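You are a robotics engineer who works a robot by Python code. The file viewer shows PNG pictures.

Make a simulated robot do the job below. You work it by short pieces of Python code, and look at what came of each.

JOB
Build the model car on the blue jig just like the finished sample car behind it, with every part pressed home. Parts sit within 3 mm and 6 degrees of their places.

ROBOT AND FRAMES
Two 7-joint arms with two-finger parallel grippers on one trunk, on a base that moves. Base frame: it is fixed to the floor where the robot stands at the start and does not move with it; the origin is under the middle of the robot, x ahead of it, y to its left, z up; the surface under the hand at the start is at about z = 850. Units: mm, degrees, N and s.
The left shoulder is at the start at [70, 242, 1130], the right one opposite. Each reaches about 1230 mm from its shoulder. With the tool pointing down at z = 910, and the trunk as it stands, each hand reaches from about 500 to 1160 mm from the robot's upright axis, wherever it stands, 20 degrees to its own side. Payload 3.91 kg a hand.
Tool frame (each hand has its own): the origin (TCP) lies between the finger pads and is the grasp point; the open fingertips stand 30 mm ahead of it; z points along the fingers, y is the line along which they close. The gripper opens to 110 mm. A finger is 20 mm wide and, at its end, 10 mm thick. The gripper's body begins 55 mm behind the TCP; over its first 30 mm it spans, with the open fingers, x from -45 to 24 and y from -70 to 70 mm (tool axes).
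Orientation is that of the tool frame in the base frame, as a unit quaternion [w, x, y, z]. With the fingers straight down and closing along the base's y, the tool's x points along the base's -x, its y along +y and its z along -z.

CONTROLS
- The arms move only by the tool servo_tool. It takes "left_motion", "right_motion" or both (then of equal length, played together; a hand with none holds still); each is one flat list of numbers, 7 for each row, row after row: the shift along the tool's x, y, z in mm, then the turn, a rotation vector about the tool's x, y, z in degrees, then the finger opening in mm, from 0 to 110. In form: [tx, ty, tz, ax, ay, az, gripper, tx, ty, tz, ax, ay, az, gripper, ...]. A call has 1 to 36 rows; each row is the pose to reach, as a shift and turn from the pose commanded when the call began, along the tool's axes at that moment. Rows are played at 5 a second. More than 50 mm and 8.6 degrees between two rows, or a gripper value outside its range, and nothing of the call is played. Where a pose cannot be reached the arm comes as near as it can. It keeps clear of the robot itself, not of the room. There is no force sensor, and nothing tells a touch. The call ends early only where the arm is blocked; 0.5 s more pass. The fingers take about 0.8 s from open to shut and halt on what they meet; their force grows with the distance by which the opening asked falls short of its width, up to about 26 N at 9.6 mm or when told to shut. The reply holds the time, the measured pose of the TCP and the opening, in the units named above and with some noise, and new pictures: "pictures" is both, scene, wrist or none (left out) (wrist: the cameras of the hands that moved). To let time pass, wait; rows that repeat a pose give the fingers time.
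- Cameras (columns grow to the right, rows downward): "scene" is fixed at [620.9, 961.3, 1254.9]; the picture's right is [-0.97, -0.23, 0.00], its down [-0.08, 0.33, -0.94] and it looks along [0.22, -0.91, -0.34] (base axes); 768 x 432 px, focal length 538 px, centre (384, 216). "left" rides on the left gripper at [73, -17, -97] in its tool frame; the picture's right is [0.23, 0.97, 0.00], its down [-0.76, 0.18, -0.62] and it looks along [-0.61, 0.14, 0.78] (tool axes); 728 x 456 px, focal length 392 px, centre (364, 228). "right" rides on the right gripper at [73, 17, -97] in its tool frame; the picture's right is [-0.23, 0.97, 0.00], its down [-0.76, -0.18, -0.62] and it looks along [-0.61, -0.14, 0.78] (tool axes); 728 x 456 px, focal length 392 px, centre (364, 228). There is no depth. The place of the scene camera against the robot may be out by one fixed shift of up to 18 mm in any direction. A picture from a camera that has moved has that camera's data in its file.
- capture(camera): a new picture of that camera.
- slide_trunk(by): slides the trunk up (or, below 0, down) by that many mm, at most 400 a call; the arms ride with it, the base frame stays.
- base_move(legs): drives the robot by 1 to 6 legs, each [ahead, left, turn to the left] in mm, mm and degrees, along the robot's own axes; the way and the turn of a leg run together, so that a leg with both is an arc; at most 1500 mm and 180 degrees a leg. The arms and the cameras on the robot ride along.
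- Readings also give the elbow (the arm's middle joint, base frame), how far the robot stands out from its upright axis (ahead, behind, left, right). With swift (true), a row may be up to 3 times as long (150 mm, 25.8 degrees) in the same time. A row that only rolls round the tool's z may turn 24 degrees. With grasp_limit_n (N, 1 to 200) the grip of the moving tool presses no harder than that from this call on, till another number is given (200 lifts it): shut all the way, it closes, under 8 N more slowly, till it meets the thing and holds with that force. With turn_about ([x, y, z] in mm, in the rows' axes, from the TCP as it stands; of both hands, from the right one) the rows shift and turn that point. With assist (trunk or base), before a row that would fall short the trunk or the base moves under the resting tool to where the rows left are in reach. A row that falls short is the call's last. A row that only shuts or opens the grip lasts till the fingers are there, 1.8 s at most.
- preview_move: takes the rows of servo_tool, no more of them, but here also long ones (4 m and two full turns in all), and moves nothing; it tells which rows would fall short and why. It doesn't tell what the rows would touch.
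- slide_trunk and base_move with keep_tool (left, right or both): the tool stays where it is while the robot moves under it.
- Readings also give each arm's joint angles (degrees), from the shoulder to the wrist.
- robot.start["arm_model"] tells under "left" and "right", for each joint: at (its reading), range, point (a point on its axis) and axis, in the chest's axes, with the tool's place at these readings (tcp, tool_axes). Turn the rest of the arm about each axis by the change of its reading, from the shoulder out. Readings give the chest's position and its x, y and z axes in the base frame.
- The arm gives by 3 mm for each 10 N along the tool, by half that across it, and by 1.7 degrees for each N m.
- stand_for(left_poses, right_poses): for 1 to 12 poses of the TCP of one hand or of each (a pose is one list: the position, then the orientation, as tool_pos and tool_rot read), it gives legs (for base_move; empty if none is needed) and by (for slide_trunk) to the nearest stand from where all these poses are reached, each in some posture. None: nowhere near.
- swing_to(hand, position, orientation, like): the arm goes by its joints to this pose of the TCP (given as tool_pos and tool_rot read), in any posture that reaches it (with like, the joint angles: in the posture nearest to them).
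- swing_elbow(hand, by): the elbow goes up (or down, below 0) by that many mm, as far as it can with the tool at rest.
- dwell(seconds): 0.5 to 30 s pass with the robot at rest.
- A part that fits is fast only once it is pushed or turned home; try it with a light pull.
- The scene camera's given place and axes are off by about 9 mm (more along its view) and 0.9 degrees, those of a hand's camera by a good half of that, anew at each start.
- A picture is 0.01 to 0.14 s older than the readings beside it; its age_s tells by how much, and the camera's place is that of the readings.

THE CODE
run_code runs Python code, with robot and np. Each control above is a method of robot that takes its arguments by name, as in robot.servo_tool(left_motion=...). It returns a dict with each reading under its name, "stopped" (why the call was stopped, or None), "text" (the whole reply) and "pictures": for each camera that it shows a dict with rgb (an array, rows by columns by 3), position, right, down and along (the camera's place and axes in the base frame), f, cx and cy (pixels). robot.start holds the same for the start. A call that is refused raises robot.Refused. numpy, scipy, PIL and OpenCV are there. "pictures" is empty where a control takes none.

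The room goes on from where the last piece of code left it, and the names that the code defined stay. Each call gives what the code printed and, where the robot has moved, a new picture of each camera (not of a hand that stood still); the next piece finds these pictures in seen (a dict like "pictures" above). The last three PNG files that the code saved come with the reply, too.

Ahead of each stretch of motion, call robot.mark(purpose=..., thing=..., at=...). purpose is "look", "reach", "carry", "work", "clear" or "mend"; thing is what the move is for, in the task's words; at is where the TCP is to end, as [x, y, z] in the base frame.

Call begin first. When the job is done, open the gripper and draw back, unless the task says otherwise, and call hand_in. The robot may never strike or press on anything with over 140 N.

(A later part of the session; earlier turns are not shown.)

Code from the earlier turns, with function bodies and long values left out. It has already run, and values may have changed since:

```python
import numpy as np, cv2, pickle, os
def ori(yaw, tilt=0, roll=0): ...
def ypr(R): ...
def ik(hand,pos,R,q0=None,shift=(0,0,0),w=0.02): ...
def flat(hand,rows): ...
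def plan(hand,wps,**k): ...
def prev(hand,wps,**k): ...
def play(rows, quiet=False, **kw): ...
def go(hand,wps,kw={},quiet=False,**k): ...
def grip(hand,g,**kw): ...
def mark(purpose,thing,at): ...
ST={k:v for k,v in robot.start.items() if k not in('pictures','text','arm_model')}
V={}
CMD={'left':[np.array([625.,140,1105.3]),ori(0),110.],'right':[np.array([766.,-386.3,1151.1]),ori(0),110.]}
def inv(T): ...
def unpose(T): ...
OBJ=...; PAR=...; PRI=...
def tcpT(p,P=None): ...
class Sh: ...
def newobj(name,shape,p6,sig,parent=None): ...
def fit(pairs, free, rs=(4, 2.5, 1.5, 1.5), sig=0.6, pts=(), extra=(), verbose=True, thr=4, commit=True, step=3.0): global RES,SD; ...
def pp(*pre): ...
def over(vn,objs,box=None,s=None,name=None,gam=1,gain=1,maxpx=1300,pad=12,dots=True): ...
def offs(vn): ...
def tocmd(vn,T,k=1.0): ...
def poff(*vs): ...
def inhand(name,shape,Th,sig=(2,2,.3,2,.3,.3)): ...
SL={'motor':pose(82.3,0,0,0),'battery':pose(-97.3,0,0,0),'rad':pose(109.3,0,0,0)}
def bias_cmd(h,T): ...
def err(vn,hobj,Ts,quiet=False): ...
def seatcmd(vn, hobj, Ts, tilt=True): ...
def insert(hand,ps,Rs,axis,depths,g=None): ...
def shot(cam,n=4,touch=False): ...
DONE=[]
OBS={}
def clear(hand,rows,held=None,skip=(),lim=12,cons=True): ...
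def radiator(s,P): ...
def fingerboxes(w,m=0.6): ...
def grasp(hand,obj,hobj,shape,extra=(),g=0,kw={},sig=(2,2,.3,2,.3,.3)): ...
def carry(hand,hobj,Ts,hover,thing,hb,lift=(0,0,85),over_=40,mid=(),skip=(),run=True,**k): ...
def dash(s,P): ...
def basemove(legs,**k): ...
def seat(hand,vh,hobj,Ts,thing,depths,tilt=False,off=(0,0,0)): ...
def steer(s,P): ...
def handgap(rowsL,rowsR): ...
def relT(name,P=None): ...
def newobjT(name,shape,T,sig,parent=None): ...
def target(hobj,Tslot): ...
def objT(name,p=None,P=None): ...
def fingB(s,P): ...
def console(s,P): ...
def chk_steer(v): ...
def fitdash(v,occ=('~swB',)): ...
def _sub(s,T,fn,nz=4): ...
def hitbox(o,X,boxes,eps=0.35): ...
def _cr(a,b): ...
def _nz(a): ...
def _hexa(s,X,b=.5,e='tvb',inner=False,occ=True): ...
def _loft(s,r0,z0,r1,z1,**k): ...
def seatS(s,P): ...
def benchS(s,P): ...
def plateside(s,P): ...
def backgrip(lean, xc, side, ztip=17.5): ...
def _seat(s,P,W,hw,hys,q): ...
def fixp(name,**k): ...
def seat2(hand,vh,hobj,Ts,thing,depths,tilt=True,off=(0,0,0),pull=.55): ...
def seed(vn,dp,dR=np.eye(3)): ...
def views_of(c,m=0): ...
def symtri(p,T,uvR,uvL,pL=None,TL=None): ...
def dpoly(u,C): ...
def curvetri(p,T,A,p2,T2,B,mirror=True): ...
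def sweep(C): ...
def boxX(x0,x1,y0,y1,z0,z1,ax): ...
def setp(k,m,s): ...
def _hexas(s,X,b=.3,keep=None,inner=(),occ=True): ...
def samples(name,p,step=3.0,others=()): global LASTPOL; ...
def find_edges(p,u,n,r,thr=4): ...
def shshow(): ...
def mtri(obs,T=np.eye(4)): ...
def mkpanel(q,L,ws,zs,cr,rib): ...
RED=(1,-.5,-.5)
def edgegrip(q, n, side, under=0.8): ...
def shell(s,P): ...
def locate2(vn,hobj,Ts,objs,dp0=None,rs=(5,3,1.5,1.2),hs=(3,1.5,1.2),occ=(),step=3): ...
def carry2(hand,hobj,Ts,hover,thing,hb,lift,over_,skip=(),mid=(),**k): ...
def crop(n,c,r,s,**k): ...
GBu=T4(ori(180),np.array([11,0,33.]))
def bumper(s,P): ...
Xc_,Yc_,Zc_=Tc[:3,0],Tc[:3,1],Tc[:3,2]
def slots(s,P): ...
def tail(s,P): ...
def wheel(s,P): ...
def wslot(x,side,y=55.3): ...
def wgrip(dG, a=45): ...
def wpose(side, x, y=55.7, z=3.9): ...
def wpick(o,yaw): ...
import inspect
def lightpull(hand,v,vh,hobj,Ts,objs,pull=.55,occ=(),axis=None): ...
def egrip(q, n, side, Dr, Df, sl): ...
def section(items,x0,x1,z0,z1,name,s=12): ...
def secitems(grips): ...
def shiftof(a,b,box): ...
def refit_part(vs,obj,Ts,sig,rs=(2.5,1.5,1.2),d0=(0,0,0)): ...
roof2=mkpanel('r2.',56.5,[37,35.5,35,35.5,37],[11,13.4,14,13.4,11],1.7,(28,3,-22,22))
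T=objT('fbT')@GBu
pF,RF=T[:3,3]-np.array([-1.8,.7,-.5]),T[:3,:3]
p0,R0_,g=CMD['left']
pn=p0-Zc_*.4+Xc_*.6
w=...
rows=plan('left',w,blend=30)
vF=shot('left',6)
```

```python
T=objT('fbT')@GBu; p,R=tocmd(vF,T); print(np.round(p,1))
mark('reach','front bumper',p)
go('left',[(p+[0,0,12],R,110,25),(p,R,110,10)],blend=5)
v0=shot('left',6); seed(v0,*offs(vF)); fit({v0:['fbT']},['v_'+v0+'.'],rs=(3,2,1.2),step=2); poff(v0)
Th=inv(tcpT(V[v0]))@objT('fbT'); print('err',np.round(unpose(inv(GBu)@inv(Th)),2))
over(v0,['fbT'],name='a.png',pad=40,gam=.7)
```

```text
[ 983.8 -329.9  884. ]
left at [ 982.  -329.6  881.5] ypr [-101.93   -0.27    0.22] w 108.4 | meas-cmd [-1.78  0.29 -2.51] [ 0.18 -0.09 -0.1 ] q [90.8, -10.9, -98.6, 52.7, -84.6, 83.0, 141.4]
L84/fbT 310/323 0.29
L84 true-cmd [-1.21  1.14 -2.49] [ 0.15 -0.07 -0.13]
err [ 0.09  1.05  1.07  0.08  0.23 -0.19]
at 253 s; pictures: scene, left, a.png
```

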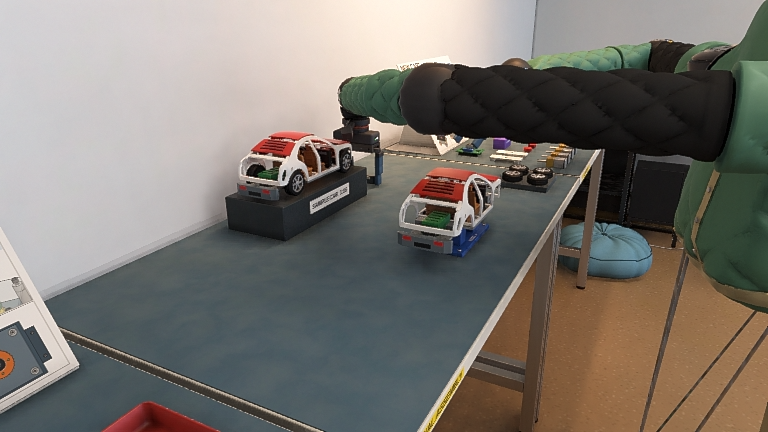

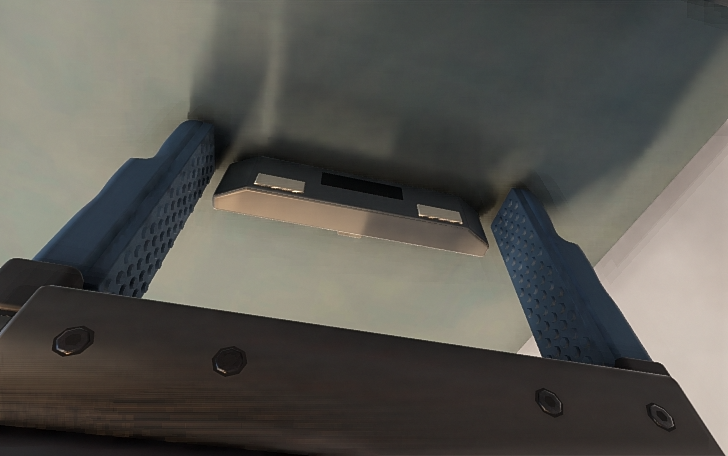

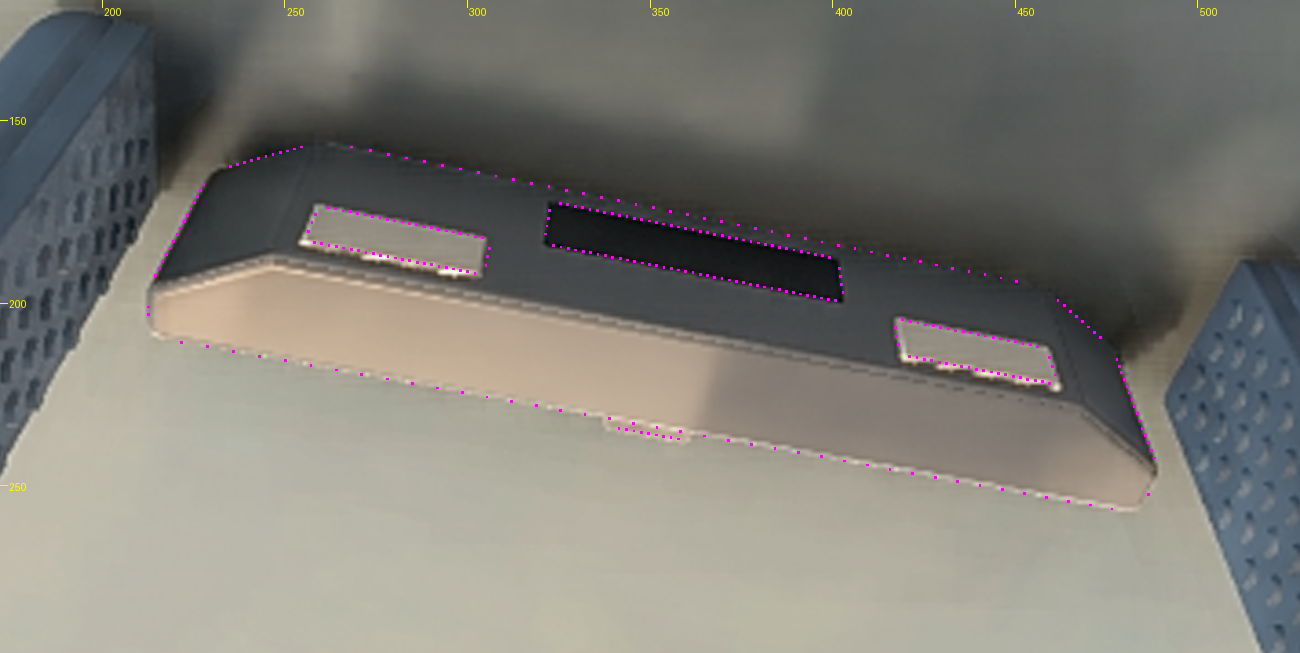

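```python
grip('left',0,grasp_limit_n=200); v=shot('left',6)
Th=inv(tcpT(V[v0]))@objT('fbT'); print('before',np.round(unpose(Th),2)); Th[1,3]=0
inhand('fbH',bumper,Th,(.7,.7,.25,.5,.7,.3))
fit({v:['fbH']},['fbH.'],rs=(3,1.5,1.2),step=2); pp('fbH.')
over(v,['fbH'],name='a.png',pad=30,gam=.7)
for k in 'xyzabc': PRI['fbH.'+k]=(PAR['fbH.'+k],{'x':.3,'y':.2,'z':.2,'a':.3,'b':1,'c':.3}[k])
FB=(-11,13,-49,49,0,22.2)
Tt=target('fbH',SL['fb']); pT,RT=bias_cmd('left',Tt); print(np.round(pT,1),np.round(ypr(RT),1))
p0,R0_,g=CMD['left']
w=[(p0+[0,-3,45],R0_,g,35),(np.array([900,-300,965.]),ori(215),g),(np.array([800,-245,985.]),ori(150),g),(pT+Xc_*30+[0,0,60],RT,g),(pT+Xc_*17,RT,g,20)]
print(prev('left',w,blend=25)); rows=plan('left',w,blend=25)
c=clear('left',rows[1:],('fbH',FB,ST['left_gripper_width']),lim=20,cons=False)
hg=handgap(rows,[tuple(CMD['right'])]*len(rows)); print(np.round(hg))
```

```text
left at [ 982.1 -329.2  881.8] ypr [-1.0193e+02 -3.2000e-01 -3.0000e-02] w 97.0 | meas-cmd [-1.68  0.69 -2.21] [ 0.29  0.14 -0.1 ] q [90.8, -11.0, -98.6, 52.6, -84.5, 83.3, 141.3]
before [-1.1220e+01 -1.1400e+00  3.1880e+01 -8.0000e-02 -2.3000e-01 -1.7981e+02]
L85/fbH 277/290 0.19
fbH. x=-10.37(0.10) y=-0.04(0.08) z=31.83(0.17) a=-0.24(0.14) b=0.54(0.19) c=-179.91(0.22)
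[ 666.5 -147.3  918.3] [75.7  0.5 -0. ]
(29, "left hand would fall short: row 26, 27, 28, 29 (row 26: the arm would meet the robot's body; short by 6.0 mm and 144.0 degrees; another posture of the arm reaches the last pose; with assist the robot looks for a place from which the rows are in reach)")
clearance (28 rows): {('held', 'car'): (5.4, 27), ('fingers', 'car'): (16.6, 27), ('back', 'car'): (19.2, 27)}
[174. 171. 162. 154. 151. 153. 153. 147. 136. 125. 119. 114. 110. 110.
 116. 117. 113. 113. 114. 111.  97.  92.  96.  99. 101. 100. 101.  95.
  94.]
at 255 s; pictures: scene, left, a.png
```

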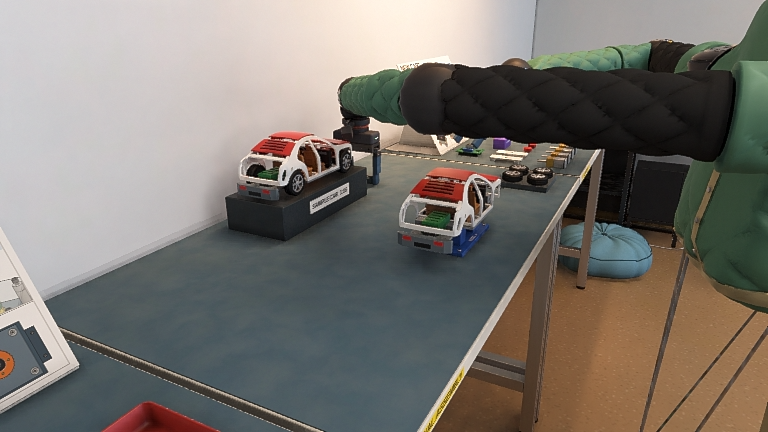

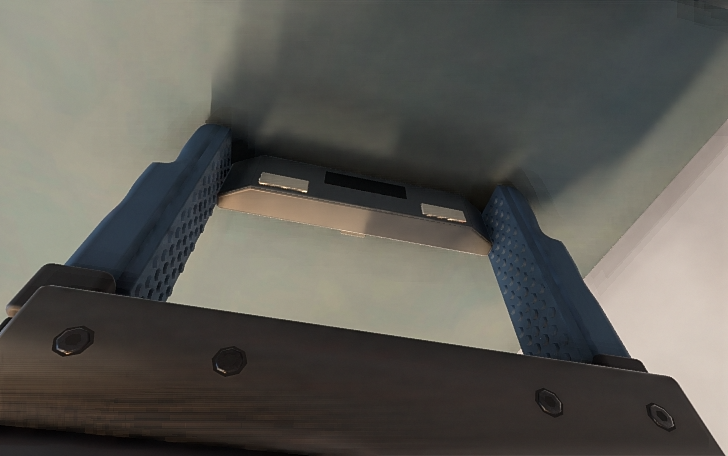

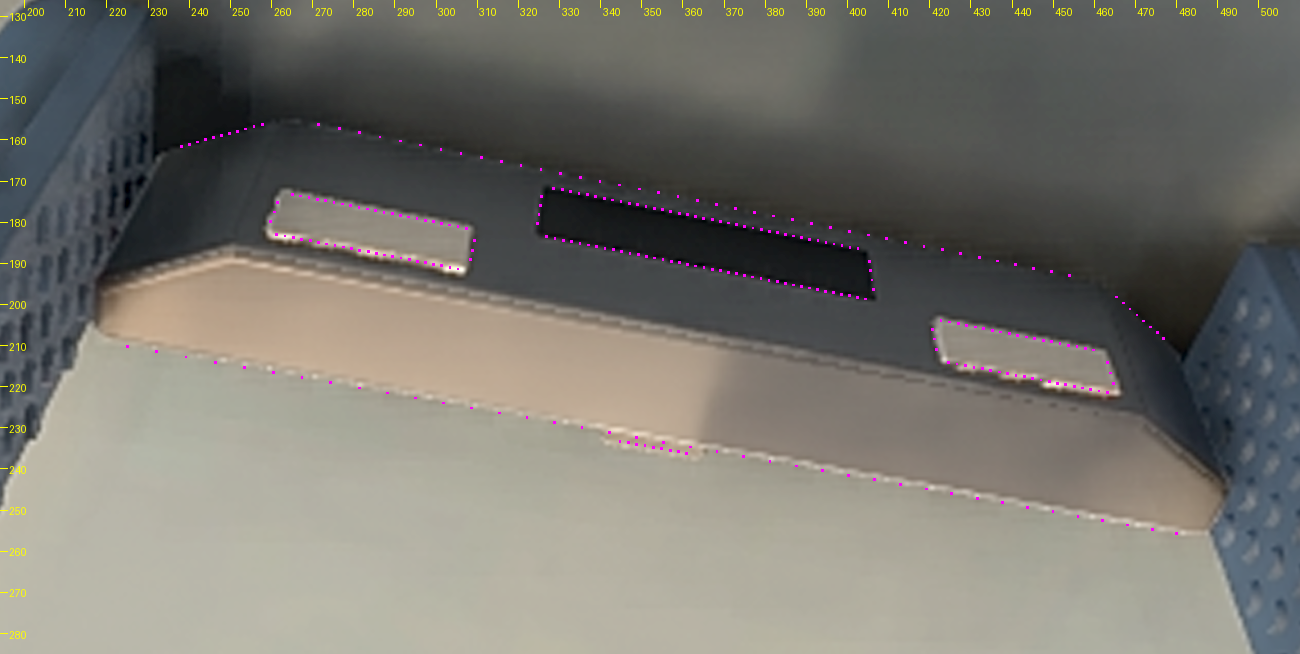

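```python
print({k:ST[k] for k in ST if 'elbow' in k or 'chest' in k or 'joint' in k or 'trunk' in k})
pr,Rr,gr=CMD['right']; print(np.round(pr),np.round(pr-Rr[:,2]*195))
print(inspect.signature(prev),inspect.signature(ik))
g_=[k for k in globals() if 'row' in k.lower() or 'flat' in k.lower() or 'mot' in k.lower()]; print(g_)
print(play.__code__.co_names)
```

```text
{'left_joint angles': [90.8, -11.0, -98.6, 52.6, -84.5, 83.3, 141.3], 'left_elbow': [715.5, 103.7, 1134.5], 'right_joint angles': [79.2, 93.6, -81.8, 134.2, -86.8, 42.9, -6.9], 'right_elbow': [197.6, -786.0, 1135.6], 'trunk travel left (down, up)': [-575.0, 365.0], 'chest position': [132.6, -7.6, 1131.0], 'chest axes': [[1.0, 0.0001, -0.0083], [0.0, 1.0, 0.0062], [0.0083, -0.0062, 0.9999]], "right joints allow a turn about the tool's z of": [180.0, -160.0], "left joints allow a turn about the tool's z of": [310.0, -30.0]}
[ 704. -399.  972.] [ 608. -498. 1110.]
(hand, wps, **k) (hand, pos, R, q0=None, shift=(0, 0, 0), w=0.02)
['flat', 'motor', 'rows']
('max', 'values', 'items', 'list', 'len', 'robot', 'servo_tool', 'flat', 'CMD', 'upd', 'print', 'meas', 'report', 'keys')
at 255 s; pictures: none, as the robot has not moved
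```

```python
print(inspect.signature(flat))
def pv2(rowsL,rowsR=None):
    kw={'left_motion':flat('left',rowsL)}
    if rowsR is not None: kw['right_motion']=flat('right',rowsR)
    r=robot.preview_move(**kw); return r['text'][:400]
print(pv2(rows))
for i in range(20,29): print(i+1,np.round(rows[i][0]),np.round(ypr(rows[i][1])))
q=ST['left_joint angles']
try:
    for i in (10,20,24,25,28): print(i,ik('left',rows[i][0],rows[i][1]))
except Exception as e: print(e)
away=[(pr+np.array([0,-100,30])*min(1,(i+1)/10),Rr,gr) for i in range(len(rows))]
print(pv2(rows,away))
```

```text
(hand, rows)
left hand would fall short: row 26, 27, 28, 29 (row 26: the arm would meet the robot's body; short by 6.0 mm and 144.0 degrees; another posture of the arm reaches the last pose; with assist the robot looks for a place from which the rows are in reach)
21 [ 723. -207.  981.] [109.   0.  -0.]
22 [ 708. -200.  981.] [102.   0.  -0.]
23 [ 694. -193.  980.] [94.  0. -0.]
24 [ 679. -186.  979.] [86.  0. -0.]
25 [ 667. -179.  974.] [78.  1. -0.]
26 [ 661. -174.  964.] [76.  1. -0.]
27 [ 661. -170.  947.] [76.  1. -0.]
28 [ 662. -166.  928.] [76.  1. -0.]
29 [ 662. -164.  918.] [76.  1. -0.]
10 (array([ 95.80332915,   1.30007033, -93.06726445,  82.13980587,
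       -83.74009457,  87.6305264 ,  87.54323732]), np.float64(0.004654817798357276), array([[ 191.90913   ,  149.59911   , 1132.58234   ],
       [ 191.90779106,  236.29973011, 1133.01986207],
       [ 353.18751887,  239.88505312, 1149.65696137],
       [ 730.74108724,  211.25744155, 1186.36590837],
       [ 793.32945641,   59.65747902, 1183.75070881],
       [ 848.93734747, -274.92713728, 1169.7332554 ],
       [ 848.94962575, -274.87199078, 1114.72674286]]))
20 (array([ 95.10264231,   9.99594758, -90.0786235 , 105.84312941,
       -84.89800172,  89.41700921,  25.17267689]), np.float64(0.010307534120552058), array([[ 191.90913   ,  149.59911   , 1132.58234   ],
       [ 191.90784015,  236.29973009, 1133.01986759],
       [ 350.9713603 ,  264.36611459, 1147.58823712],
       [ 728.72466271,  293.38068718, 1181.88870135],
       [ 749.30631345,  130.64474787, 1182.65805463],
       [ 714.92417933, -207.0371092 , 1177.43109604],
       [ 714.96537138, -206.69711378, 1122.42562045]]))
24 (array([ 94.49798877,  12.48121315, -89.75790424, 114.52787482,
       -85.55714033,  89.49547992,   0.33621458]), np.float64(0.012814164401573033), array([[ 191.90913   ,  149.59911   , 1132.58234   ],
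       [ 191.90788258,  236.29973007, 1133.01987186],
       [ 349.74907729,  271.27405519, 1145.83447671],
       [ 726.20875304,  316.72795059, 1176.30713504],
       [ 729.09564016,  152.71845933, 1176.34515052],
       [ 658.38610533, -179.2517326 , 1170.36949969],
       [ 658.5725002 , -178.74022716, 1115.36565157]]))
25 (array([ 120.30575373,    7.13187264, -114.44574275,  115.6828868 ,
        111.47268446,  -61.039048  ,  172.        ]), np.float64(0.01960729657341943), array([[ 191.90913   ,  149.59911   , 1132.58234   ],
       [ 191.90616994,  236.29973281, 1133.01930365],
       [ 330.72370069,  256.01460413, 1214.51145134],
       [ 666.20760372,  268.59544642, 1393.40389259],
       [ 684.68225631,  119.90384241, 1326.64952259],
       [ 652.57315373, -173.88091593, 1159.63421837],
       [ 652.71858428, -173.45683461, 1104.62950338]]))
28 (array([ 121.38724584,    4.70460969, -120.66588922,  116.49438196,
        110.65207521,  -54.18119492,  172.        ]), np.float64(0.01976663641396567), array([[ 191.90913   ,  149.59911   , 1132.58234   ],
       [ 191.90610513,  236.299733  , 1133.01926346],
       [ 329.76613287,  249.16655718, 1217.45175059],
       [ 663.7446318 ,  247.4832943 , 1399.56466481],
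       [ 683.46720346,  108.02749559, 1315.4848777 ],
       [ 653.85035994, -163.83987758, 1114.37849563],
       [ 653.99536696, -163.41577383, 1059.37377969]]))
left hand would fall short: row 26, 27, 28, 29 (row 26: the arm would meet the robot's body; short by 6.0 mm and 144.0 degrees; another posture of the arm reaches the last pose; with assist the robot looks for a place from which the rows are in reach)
at 255 s; pictures: scene
```

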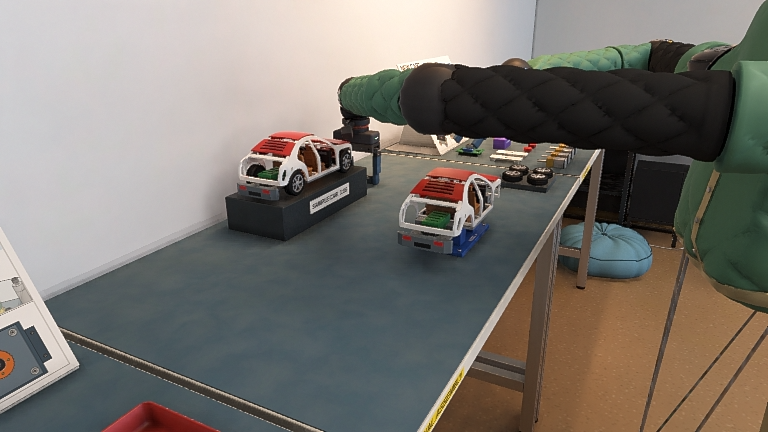

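```python
flat0=flat
def flat(hand,rows):
    a=np.array(flat0(hand,rows),float).reshape(-1,7); last=np.zeros(3)
    for r in a:
        v_=r[3:6].copy(); n=np.linalg.norm(v_)
        if n>90:
            alt=v_*(n-360)/n
            if np.linalg.norm(alt-last)<np.linalg.norm(v_-last): v_=alt
        r[3:6]=v_; last=v_
    return [float(x) for x in a.ravel()]
print(np.round(np.array(flat('left',rows)).reshape(-1,7)[22:],1))
print(pv2(rows))
```

```text
[[ 7.450e+01 -3.118e+02 -9.670e+01  5.000e-01 -2.000e-01  1.643e+02
   0.000e+00]
 [ 7.850e+01 -3.278e+02 -9.590e+01  6.000e-01 -2.000e-01  1.721e+02
   0.000e+00]
 [ 8.270e+01 -3.408e+02 -9.110e+01  7.000e-01 -2.000e-01  1.799e+02
   0.000e+00]
 [ 8.670e+01 -3.476e+02 -8.040e+01  7.000e-01 -2.000e-01  1.825e+02
   0.000e+00]
 [ 9.060e+01 -3.487e+02 -6.360e+01  7.000e-01 -2.000e-01  1.825e+02
   0.000e+00]
 [ 9.470e+01 -3.486e+02 -4.460e+01  7.000e-01 -2.000e-01  1.825e+02
   0.000e+00]
 [ 9.670e+01 -3.485e+02 -3.510e+01  7.000e-01 -2.000e-01  1.825e+02
   0.000e+00]]
every row is in reach
at 255 s; pictures: scene
```

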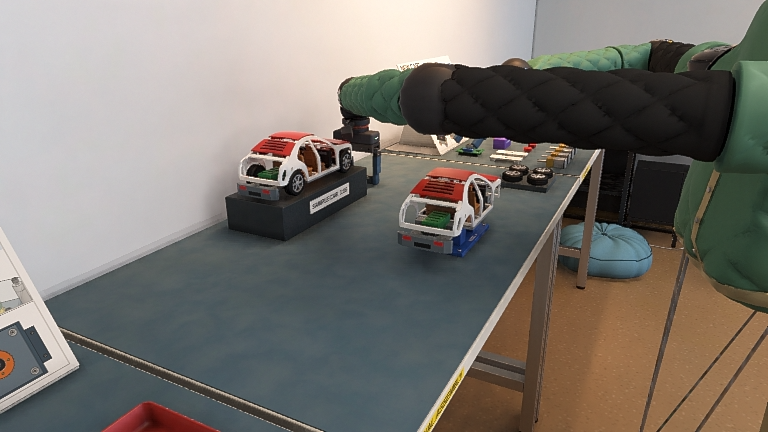

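```python
c=clear('left',rows[1:-3],('fbH',FB,ST['left_gripper_width']),lim=25,cons=False)
if all(x[0]>8 for x in c.values()):
    mark('carry','front bumper',pT); play({'left':rows}); vh=shot('left',6)
```

```text
clearance (25 rows): {('held', 'car'): (17.5, 24)}
left at [ 660.7 -161.1  916.7] ypr [7.578e+01 7.300e-01 1.000e-02] w 97.0 | meas-cmd [-1.69  2.68 -1.58] [0.22 0.01 0.08] q [92.1, 13.7, -93.6, 116.7, -90.2, 86.8, -1.3]
at 261 s; pictures: scene, left
```

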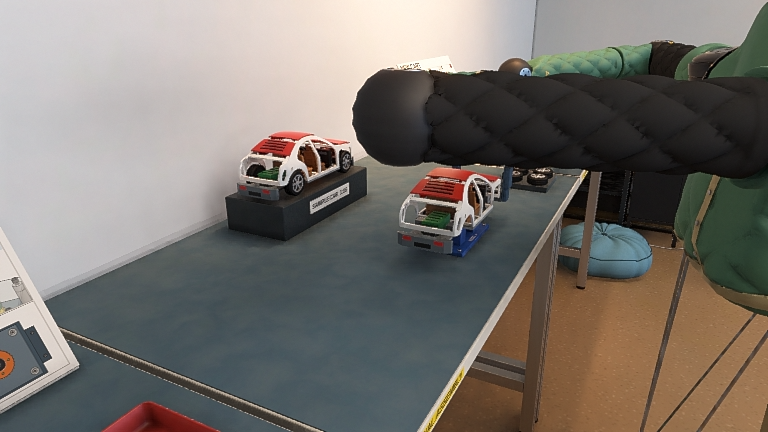

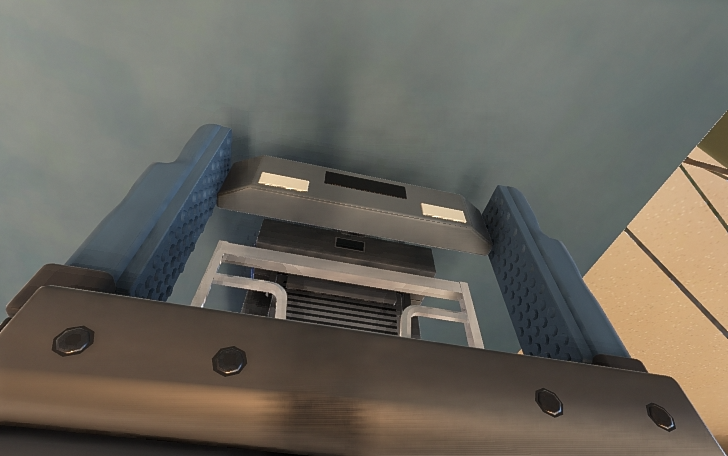

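```python
seed(vh,np.array([-1.8,1.5,-1.6]))
fit({vh:['fbH']},['fbH.'],rs=(2,1.5,1.2),step=2); pp('fbH.')
pp('so.','slots.','sn.')
over(vh,['fbH','slots','shC','car'],name='a.png',box=(180,140,510,360),gam=.7)
```

```text
L86/fbH 279/290 0.21
fbH. x=-10.39(0.09) y=-0.02(0.07) z=31.86(0.14) a=-0.25(0.13) b=0.25(0.17) c=-180.08(0.19)
so. w=5.45(0.00) z0=-10.30(0.00) z1=-5.46(0.00)
slots. x=0.00(0.00) y=0.00(0.00) z=0.00(0.00) a=0.00(0.00) b=0.00(0.00) c=0.00(0.00)
sn. x0=120.49(0.00) x1=125.26(0.00) z0=1.53(0.00) z1=7.75(0.00) X0=122.08(0.00) X1=126.80(0.00) Z0=31.15(0.00) Z1=36.92(0.00)
at 261 s; pictures: a.png
```

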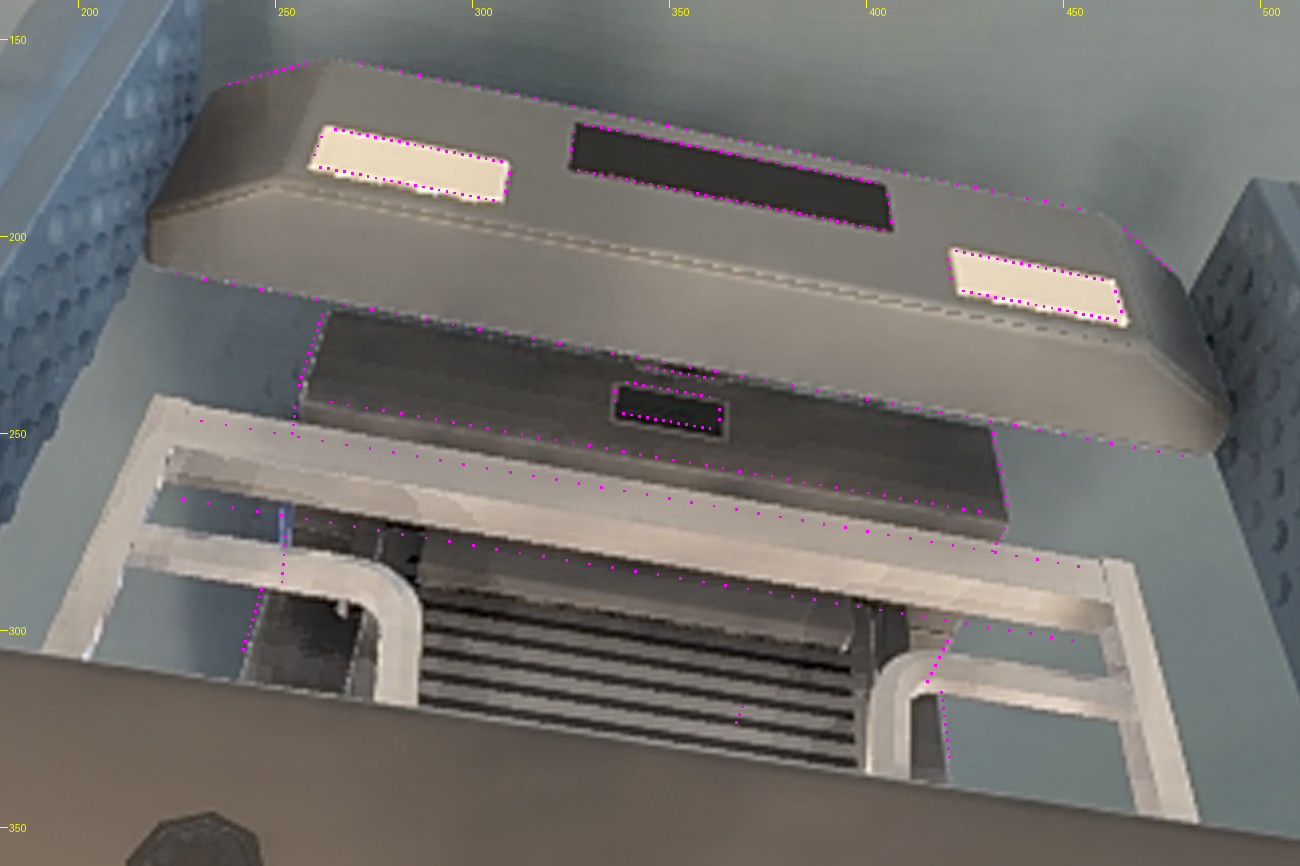

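```python
PAR['sn.x1']=126.9; PAR['sn.x0']=122.1; PAR['sn.z0']=1.5; PAR['sn.z1']=6.6
fit({vh:['slots','car','~shC','~fbH']},['v_'+vh+'.'],rs=(3,2,1.5,1.2),step=1.5); poff(vh)
e=err(vh,'fbH',SL['fb'])
pp('ch.')
over(vh,['fbH','slots','car'],name='a.png',box=(240,200,450,300),gam=.6)
```

```text
L86/slots 76/76 0.24 | L86/car 72/83 0.40
L86 true-cmd [-1.68  0.18 -0.95] [ 0.04 -0.06  0.16]
L86 part in slot frame [17.44  0.21 -0.67  0.16  0.33 -0.12]
ch. mx=61.02(0.00) my=55.46(0.00) ny=35.99(0.00) xr=-144.59(0.00) xf=127.42(0.00) t=4.03(0.00) el=18.03(0.00) d=14.89(0.00) hr=-93.74(0.00) hf=90.02(0.00) hs=8.98(0.00) hh=13.81(0.00) ho=37.96(0.00) hi=20.19(0.00) ox=35.42(0.00) oy=12.05(0.00) orr=4.39(0.00) b=0.59(0.00) dx=46.53(0.00) dy=30.00(0.00) dr=1.89(0.00) sx=17.53(0.00) sy0=15.96(0.00) sy1=31.96(0.00) sr=2.39(0.00) cx0=12.57(0.00) cx1=30.52(0.00) cr=1.93(0.00) bx=-32.39(0.00) by=25.95(0.00) br=2.37(0.00) ph=8.63(0.00) rh=5.00(0.00) rt=2.66(0.00) mc=82.79(0.00) ml=17.63(0.00) mw=16.55(0.00) bc=-96.44(0.00) bl=28.62(0.00) bw=16.53(0.00) rc=109.82(0.00) rl=3.53(0.00) rrh=8.00(0.00) hz=3.88(0.00) hrr=2.77(0.00) mo=0.55(0.00)
at 261 s; pictures: a.png
```

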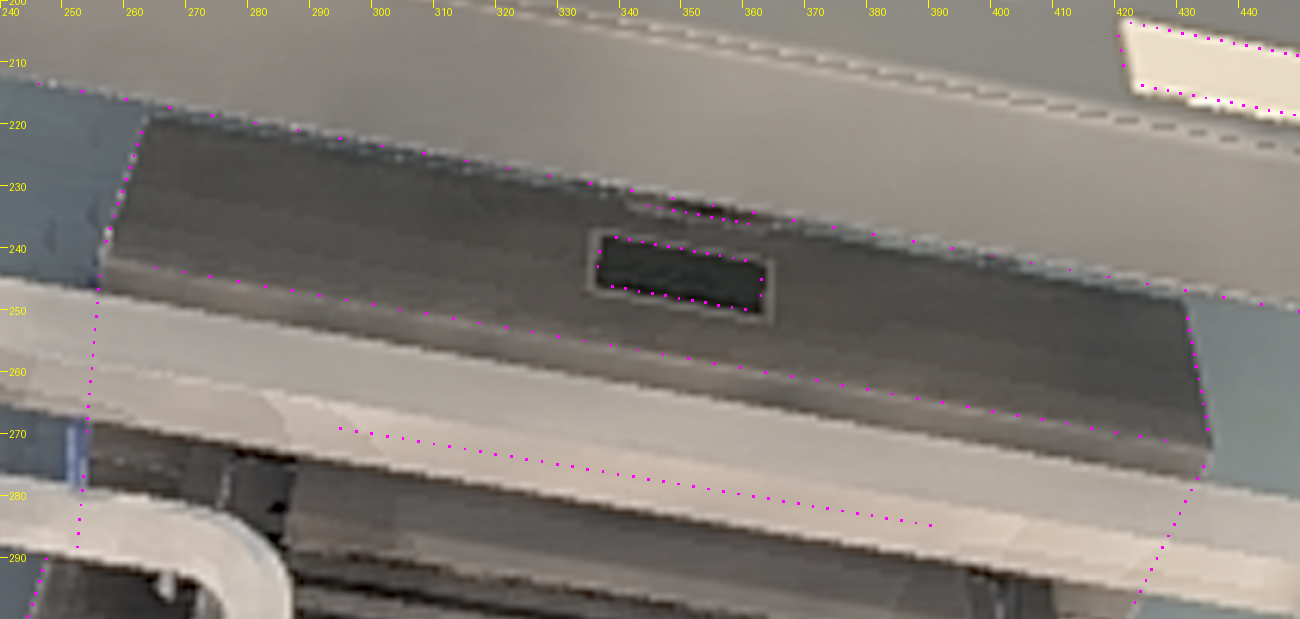

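```python
ps,Rs=seatcmd(vh,'fbH',SL['fb'],tilt=True); ps=ps+Zc_*.45+Xc_*.3; print(np.round(ps,2),np.round(ypr(Rs),2))
mark('work','front bumper',ps); insert('left',ps,Rs,-Xc_,[15.5,13,10.5,7.5])
v=shot('left',6,touch=True)
seed(v,*offs(vh))
fit({v:['fbH']},['fbH.'],rs=(2,1.5,1.2),step=2); pp('fbH.')
fit({v:['slots','car','~shC','~fbH']},['v_'+v+'.'],rs=(3,2,1.5,1.2),step=1.5); poff(v)
e=err(v,'fbH',SL['fb'])
over(v,['fbH','slots','car'],name='a.png',box=(180,140,510,360),gam=.7)
```

```text
[ 666.29 -146.9   919.46] [75.54  0.19 -0.18]
left at [ 662.7 -152.5  918.4] ypr [75.3   0.27 -0.21] w 97.0 | meas-cmd [-1.77  1.68 -1.06] [ 0.07 -0.05 -0.24] q [92.0, 15.0, -93.5, 117.4, -90.3, 86.6, -2.3]
L87/fbH 276/290 0.19
fbH. x=-10.38(0.09) y=-0.02(0.07) z=31.79(0.15) a=-0.25(0.13) b=0.13(0.19) c=-180.06(0.20)
L87/slots 40/40 0.10 | L87/car 49/63 0.20
L87 true-cmd [-1.87  0.32 -0.55] [ 0.02 -0.05 -0.19]
L87 part in slot frame [ 7.73 -0.15  0.92 -0.35  0.1   0.02]
at 263 s; pictures: scene, left, a.png
```

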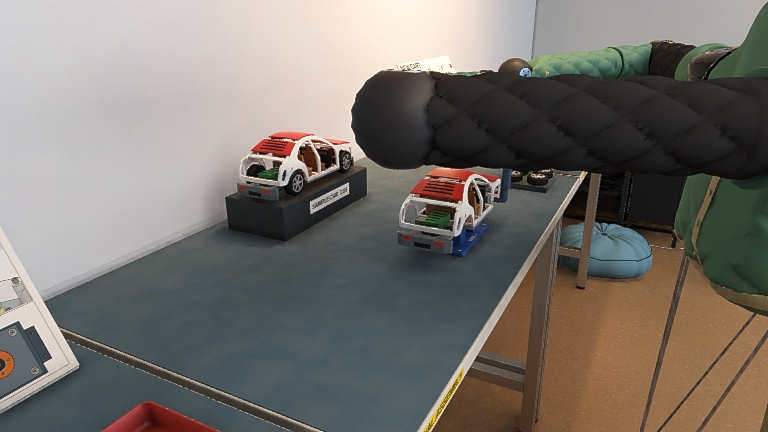

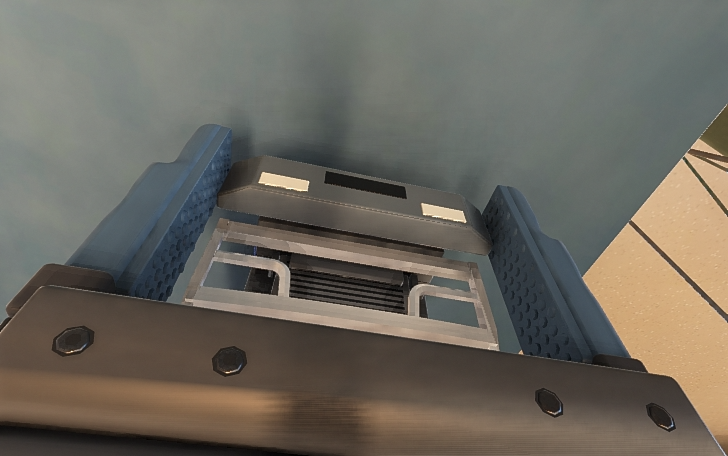

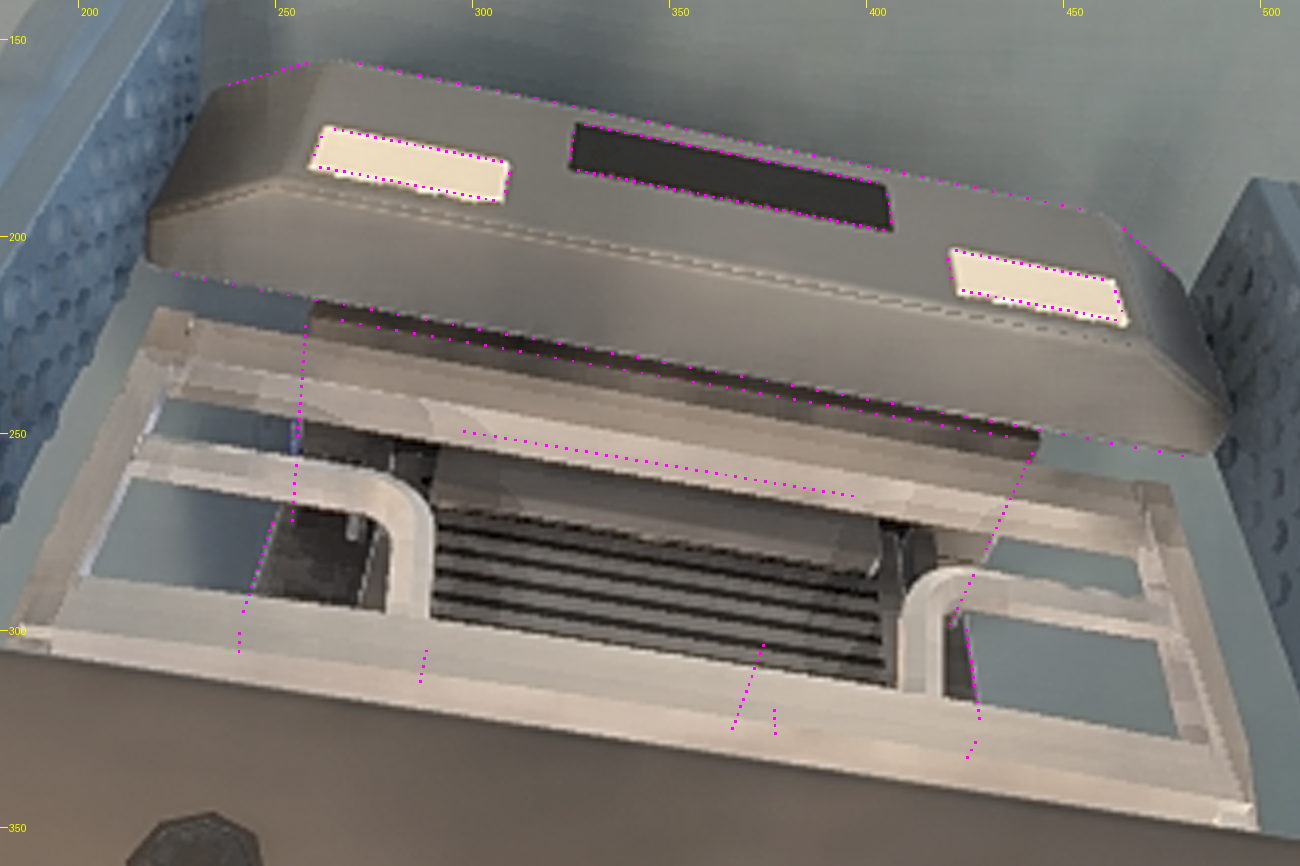

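```python
vh2=v
ps2=ps-Zc_*.35
insert('left',ps2,Rs,-Xc_,[4,.5,-2.8,-2.8])
v=shot('left',6,touch=True)
seed(v,offs(vh2)[0]+Xc_*2.8,offs(vh2)[1])
fit({v:['fbH']},['fbH.'],rs=(2,1.5,1.2),step=2); pp('fbH.')
over(v,['fbH','slots','car','shC'],name='a.png',box=(180,140,510,360),gam=.7)
```

```text
left at [ 664.2 -146.6  918.5] ypr [75.71 -0.14 -0.18] w 97.0 | meas-cmd [-2.77 -2.41 -0.61] [-0.32  0.08  0.17] q [91.9, 16.0, -93.4, 117.9, -90.3, 86.3, -2.4]
L88/fbH 277/290 0.27
fbH. x=-10.46(0.09) y=0.01(0.07) z=31.84(0.15) a=-0.27(0.13) b=-0.17(0.19) c=-180.20(0.20)
at 264 s; pictures: scene, left, a.png
```

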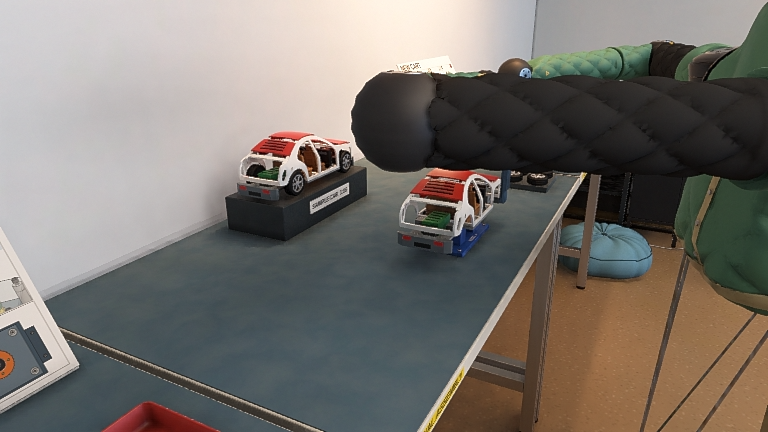

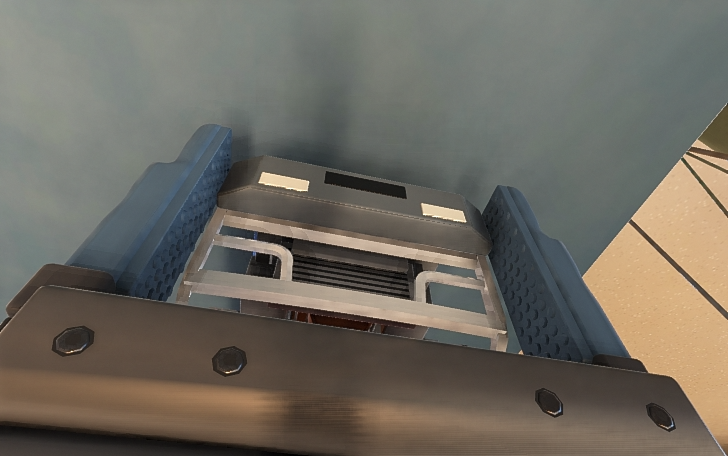

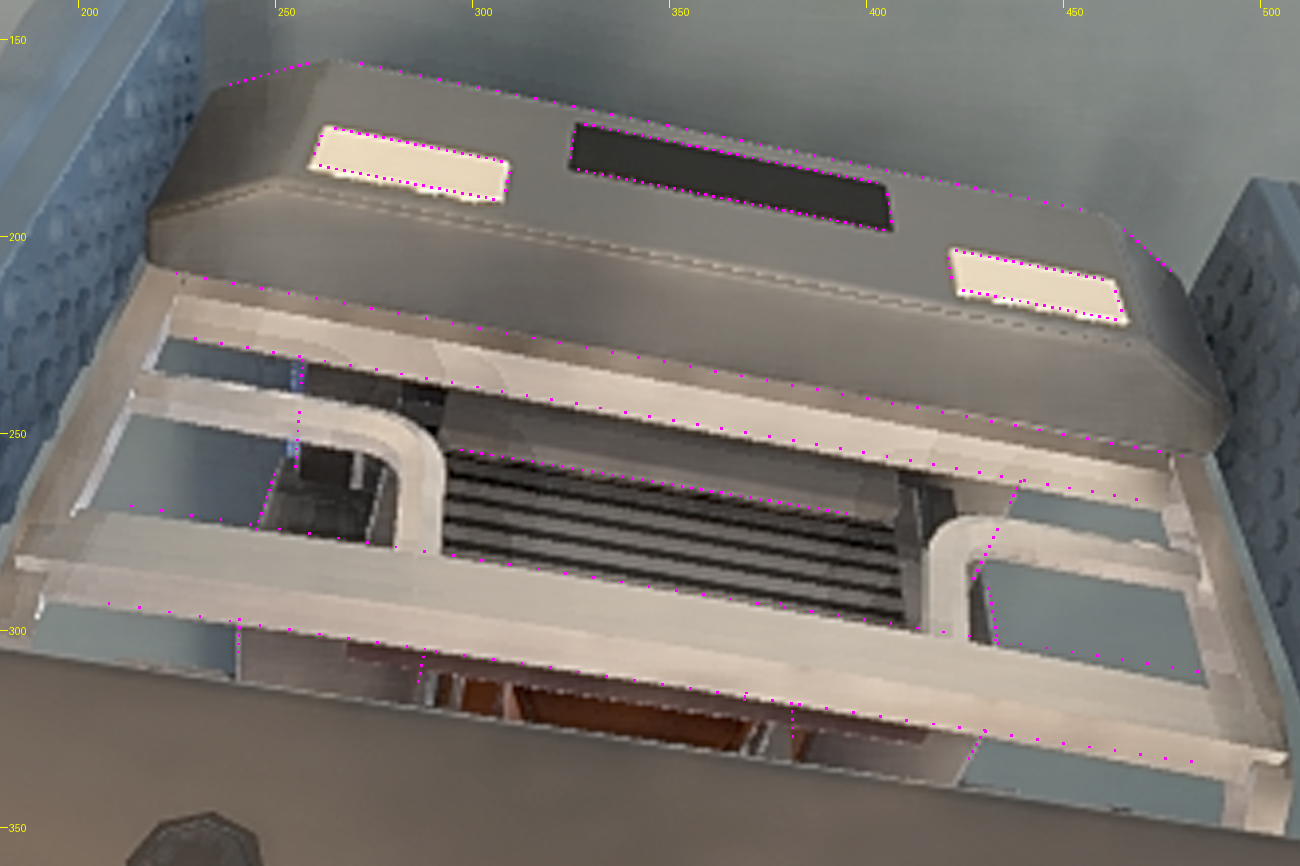

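```python
for k,m,s in (('x0',122.0,1),('x1',126.3,1),('z0',1.5,1),('z1',7.5,1),('X0',122.0,1),('X1',126.5,1),('Z0',31,1.5),('Z1',37,1.5),('gy',23,1.5),('gz',18,1.5),('gx',125,1.5),('py',46.5,1.5)): setp('no.'+k,m,s)
def nose(s,P):
    q=lambda k:P['no.'+k]
    s.line((q('x1'),-44,q('z0')),(q('x1'),44,q('z0')),''); s.line((q('x1'),-44,q('z1')),(q('x1'),44,q('z1')),''); s.line((q('x0'),-44,q('z1')),(q('x0'),44,q('z1')),'')
    s.line((q('X1'),-42,q('Z0')),(q('X1'),42,q('Z0')),''); s.line((q('X0'),-42,q('Z1')),(q('X0'),42,q('Z1')),'')
newobj('noC',nose,[0]*6,[.01]*6,'car')
for n in ('L86','L87','L88'): pass
over('L86',['noC','raC'],name='a.png',box=(180,200,510,360),gam=.8); over('L87',['noC','raC'],name='b.png',box=(180,200,510,360),gam=.8); over('L88',['noC','raC'],name='c.png',box=(180,200,510,360),gam=.8)
```

```text
at 264 s; pictures: a.png, b.png, c.png
```

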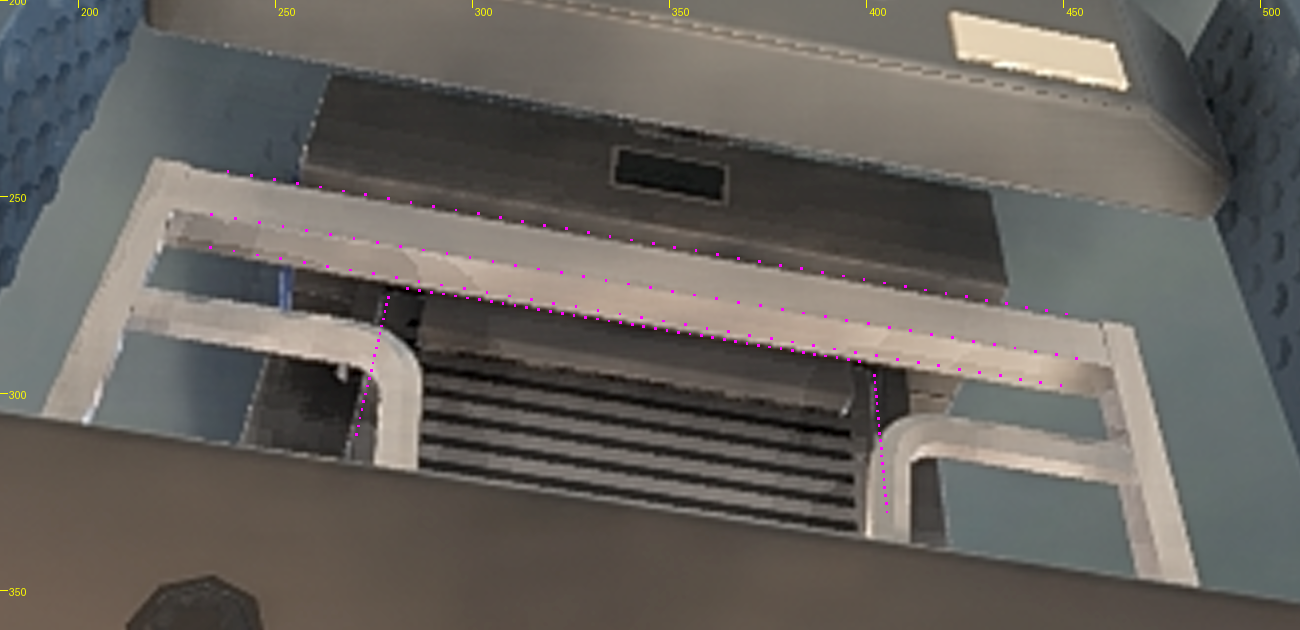

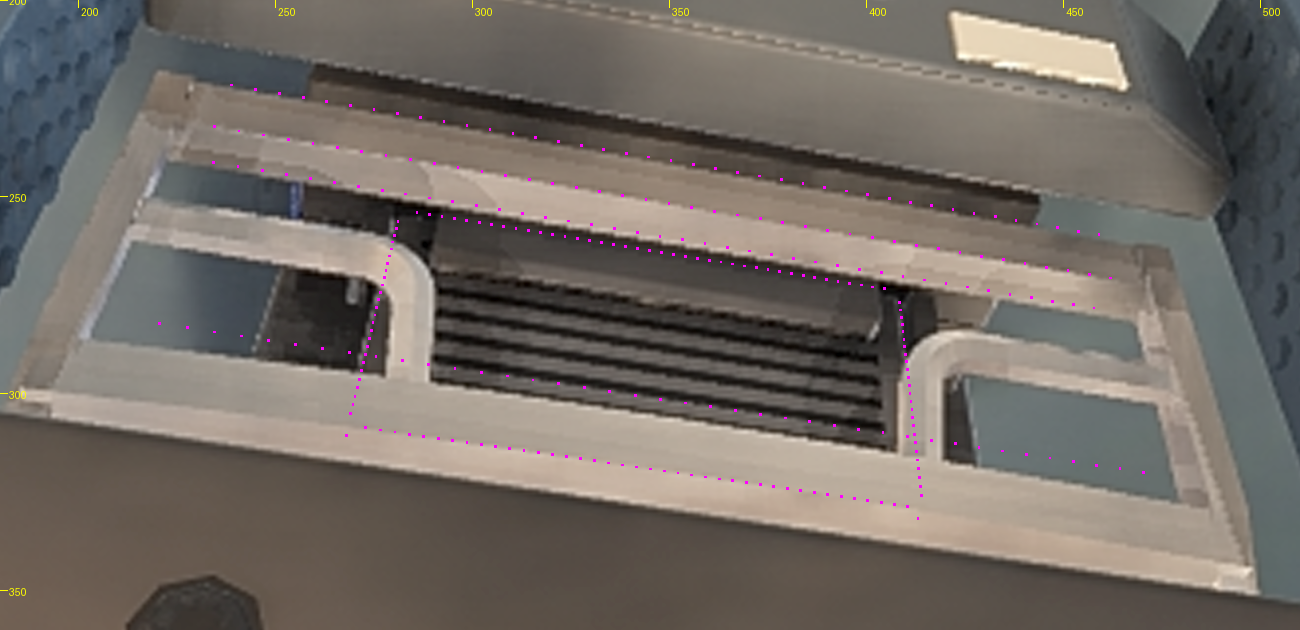

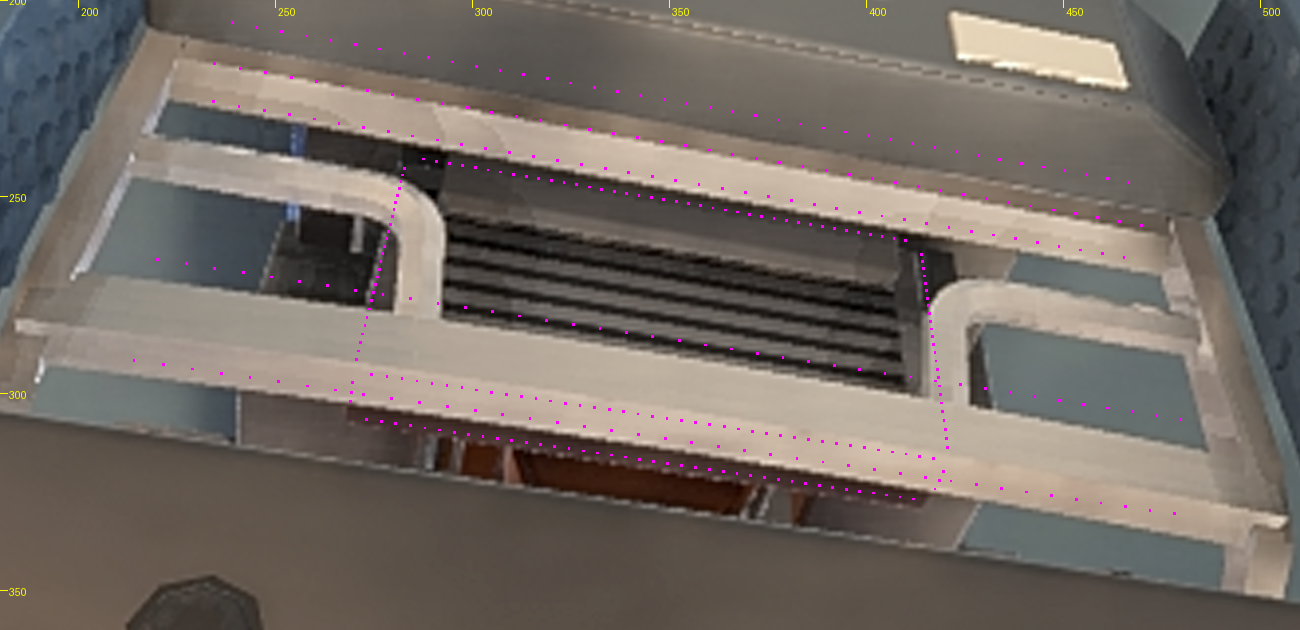

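```python
vP=v
p0,R0_,g=CMD['left']
play({'left':[(p0+Xc_*d,R0_,g) for d in (2,3.3,3.9)]})
v=shot('left',6,touch=True)
a=V[vP]['rgb'].astype(np.float32); b=V[v]['rgb'].astype(np.float32)
for bx in ((225,205,300,275),(400,250,500,320),(290,235,420,300),(250,165,480,225)): print(bx,shiftof(a,b,bx))
```

```text
left at [ 664.2 -146.6  918.5] ypr [ 7.571e+01  2.000e-02 -1.600e-01] w 97.0 | meas-cmd [-1.82  1.37 -0.61] [-0.16  0.06  0.17] q [91.9, 15.8, -93.4, 117.8, -90.3, 86.5, -2.3]
(225, 205, 300, 275) [0.01 0.02]
(400, 250, 500, 320) [-0.04  0.04]
(290, 235, 420, 300) [-0.    0.03]
(250, 165, 480, 225) [0.01 0.  ]
at 265 s; pictures: scene
```

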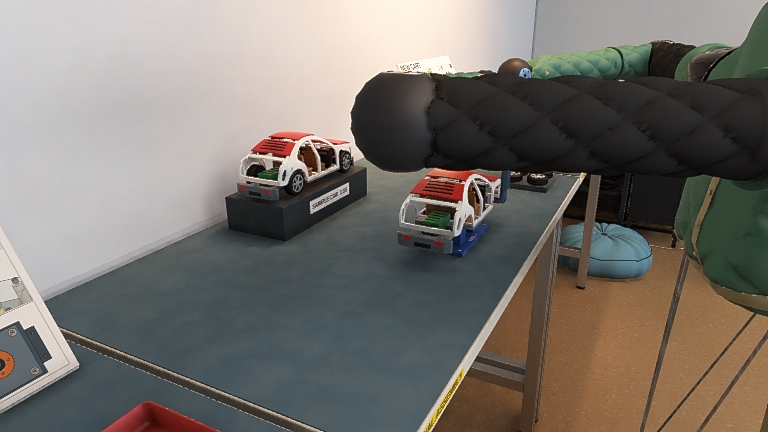

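```python
play({'left':[(p0+Xc_*4.6,R0_,g)]})
v=shot('left',6,touch=True)
b=V[v]['rgb'].astype(np.float32)
for bx in ((225,205,300,275),(400,250,500,320),(290,235,420,300),(250,165,480,225)): print(bx,shiftof(a,b,bx))
```

```text
left at [ 664.2 -146.7  918.5] ypr [ 7.571e+01  2.000e-02 -1.600e-01] w 97.0 | meas-cmd [-1.65  1.95 -0.61] [-0.16  0.06  0.17] q [91.9, 15.8, -93.4, 117.8, -90.3, 86.5, -2.3]
(225, 205, 300, 275) [-0.03  0.03]
(400, 250, 500, 320) [-0.09  0.07]
(290, 235, 420, 300) [-0.03  0.06]
(250, 165, 480, 225) [0.06 0.02]
at 265 s; pictures: scene
```

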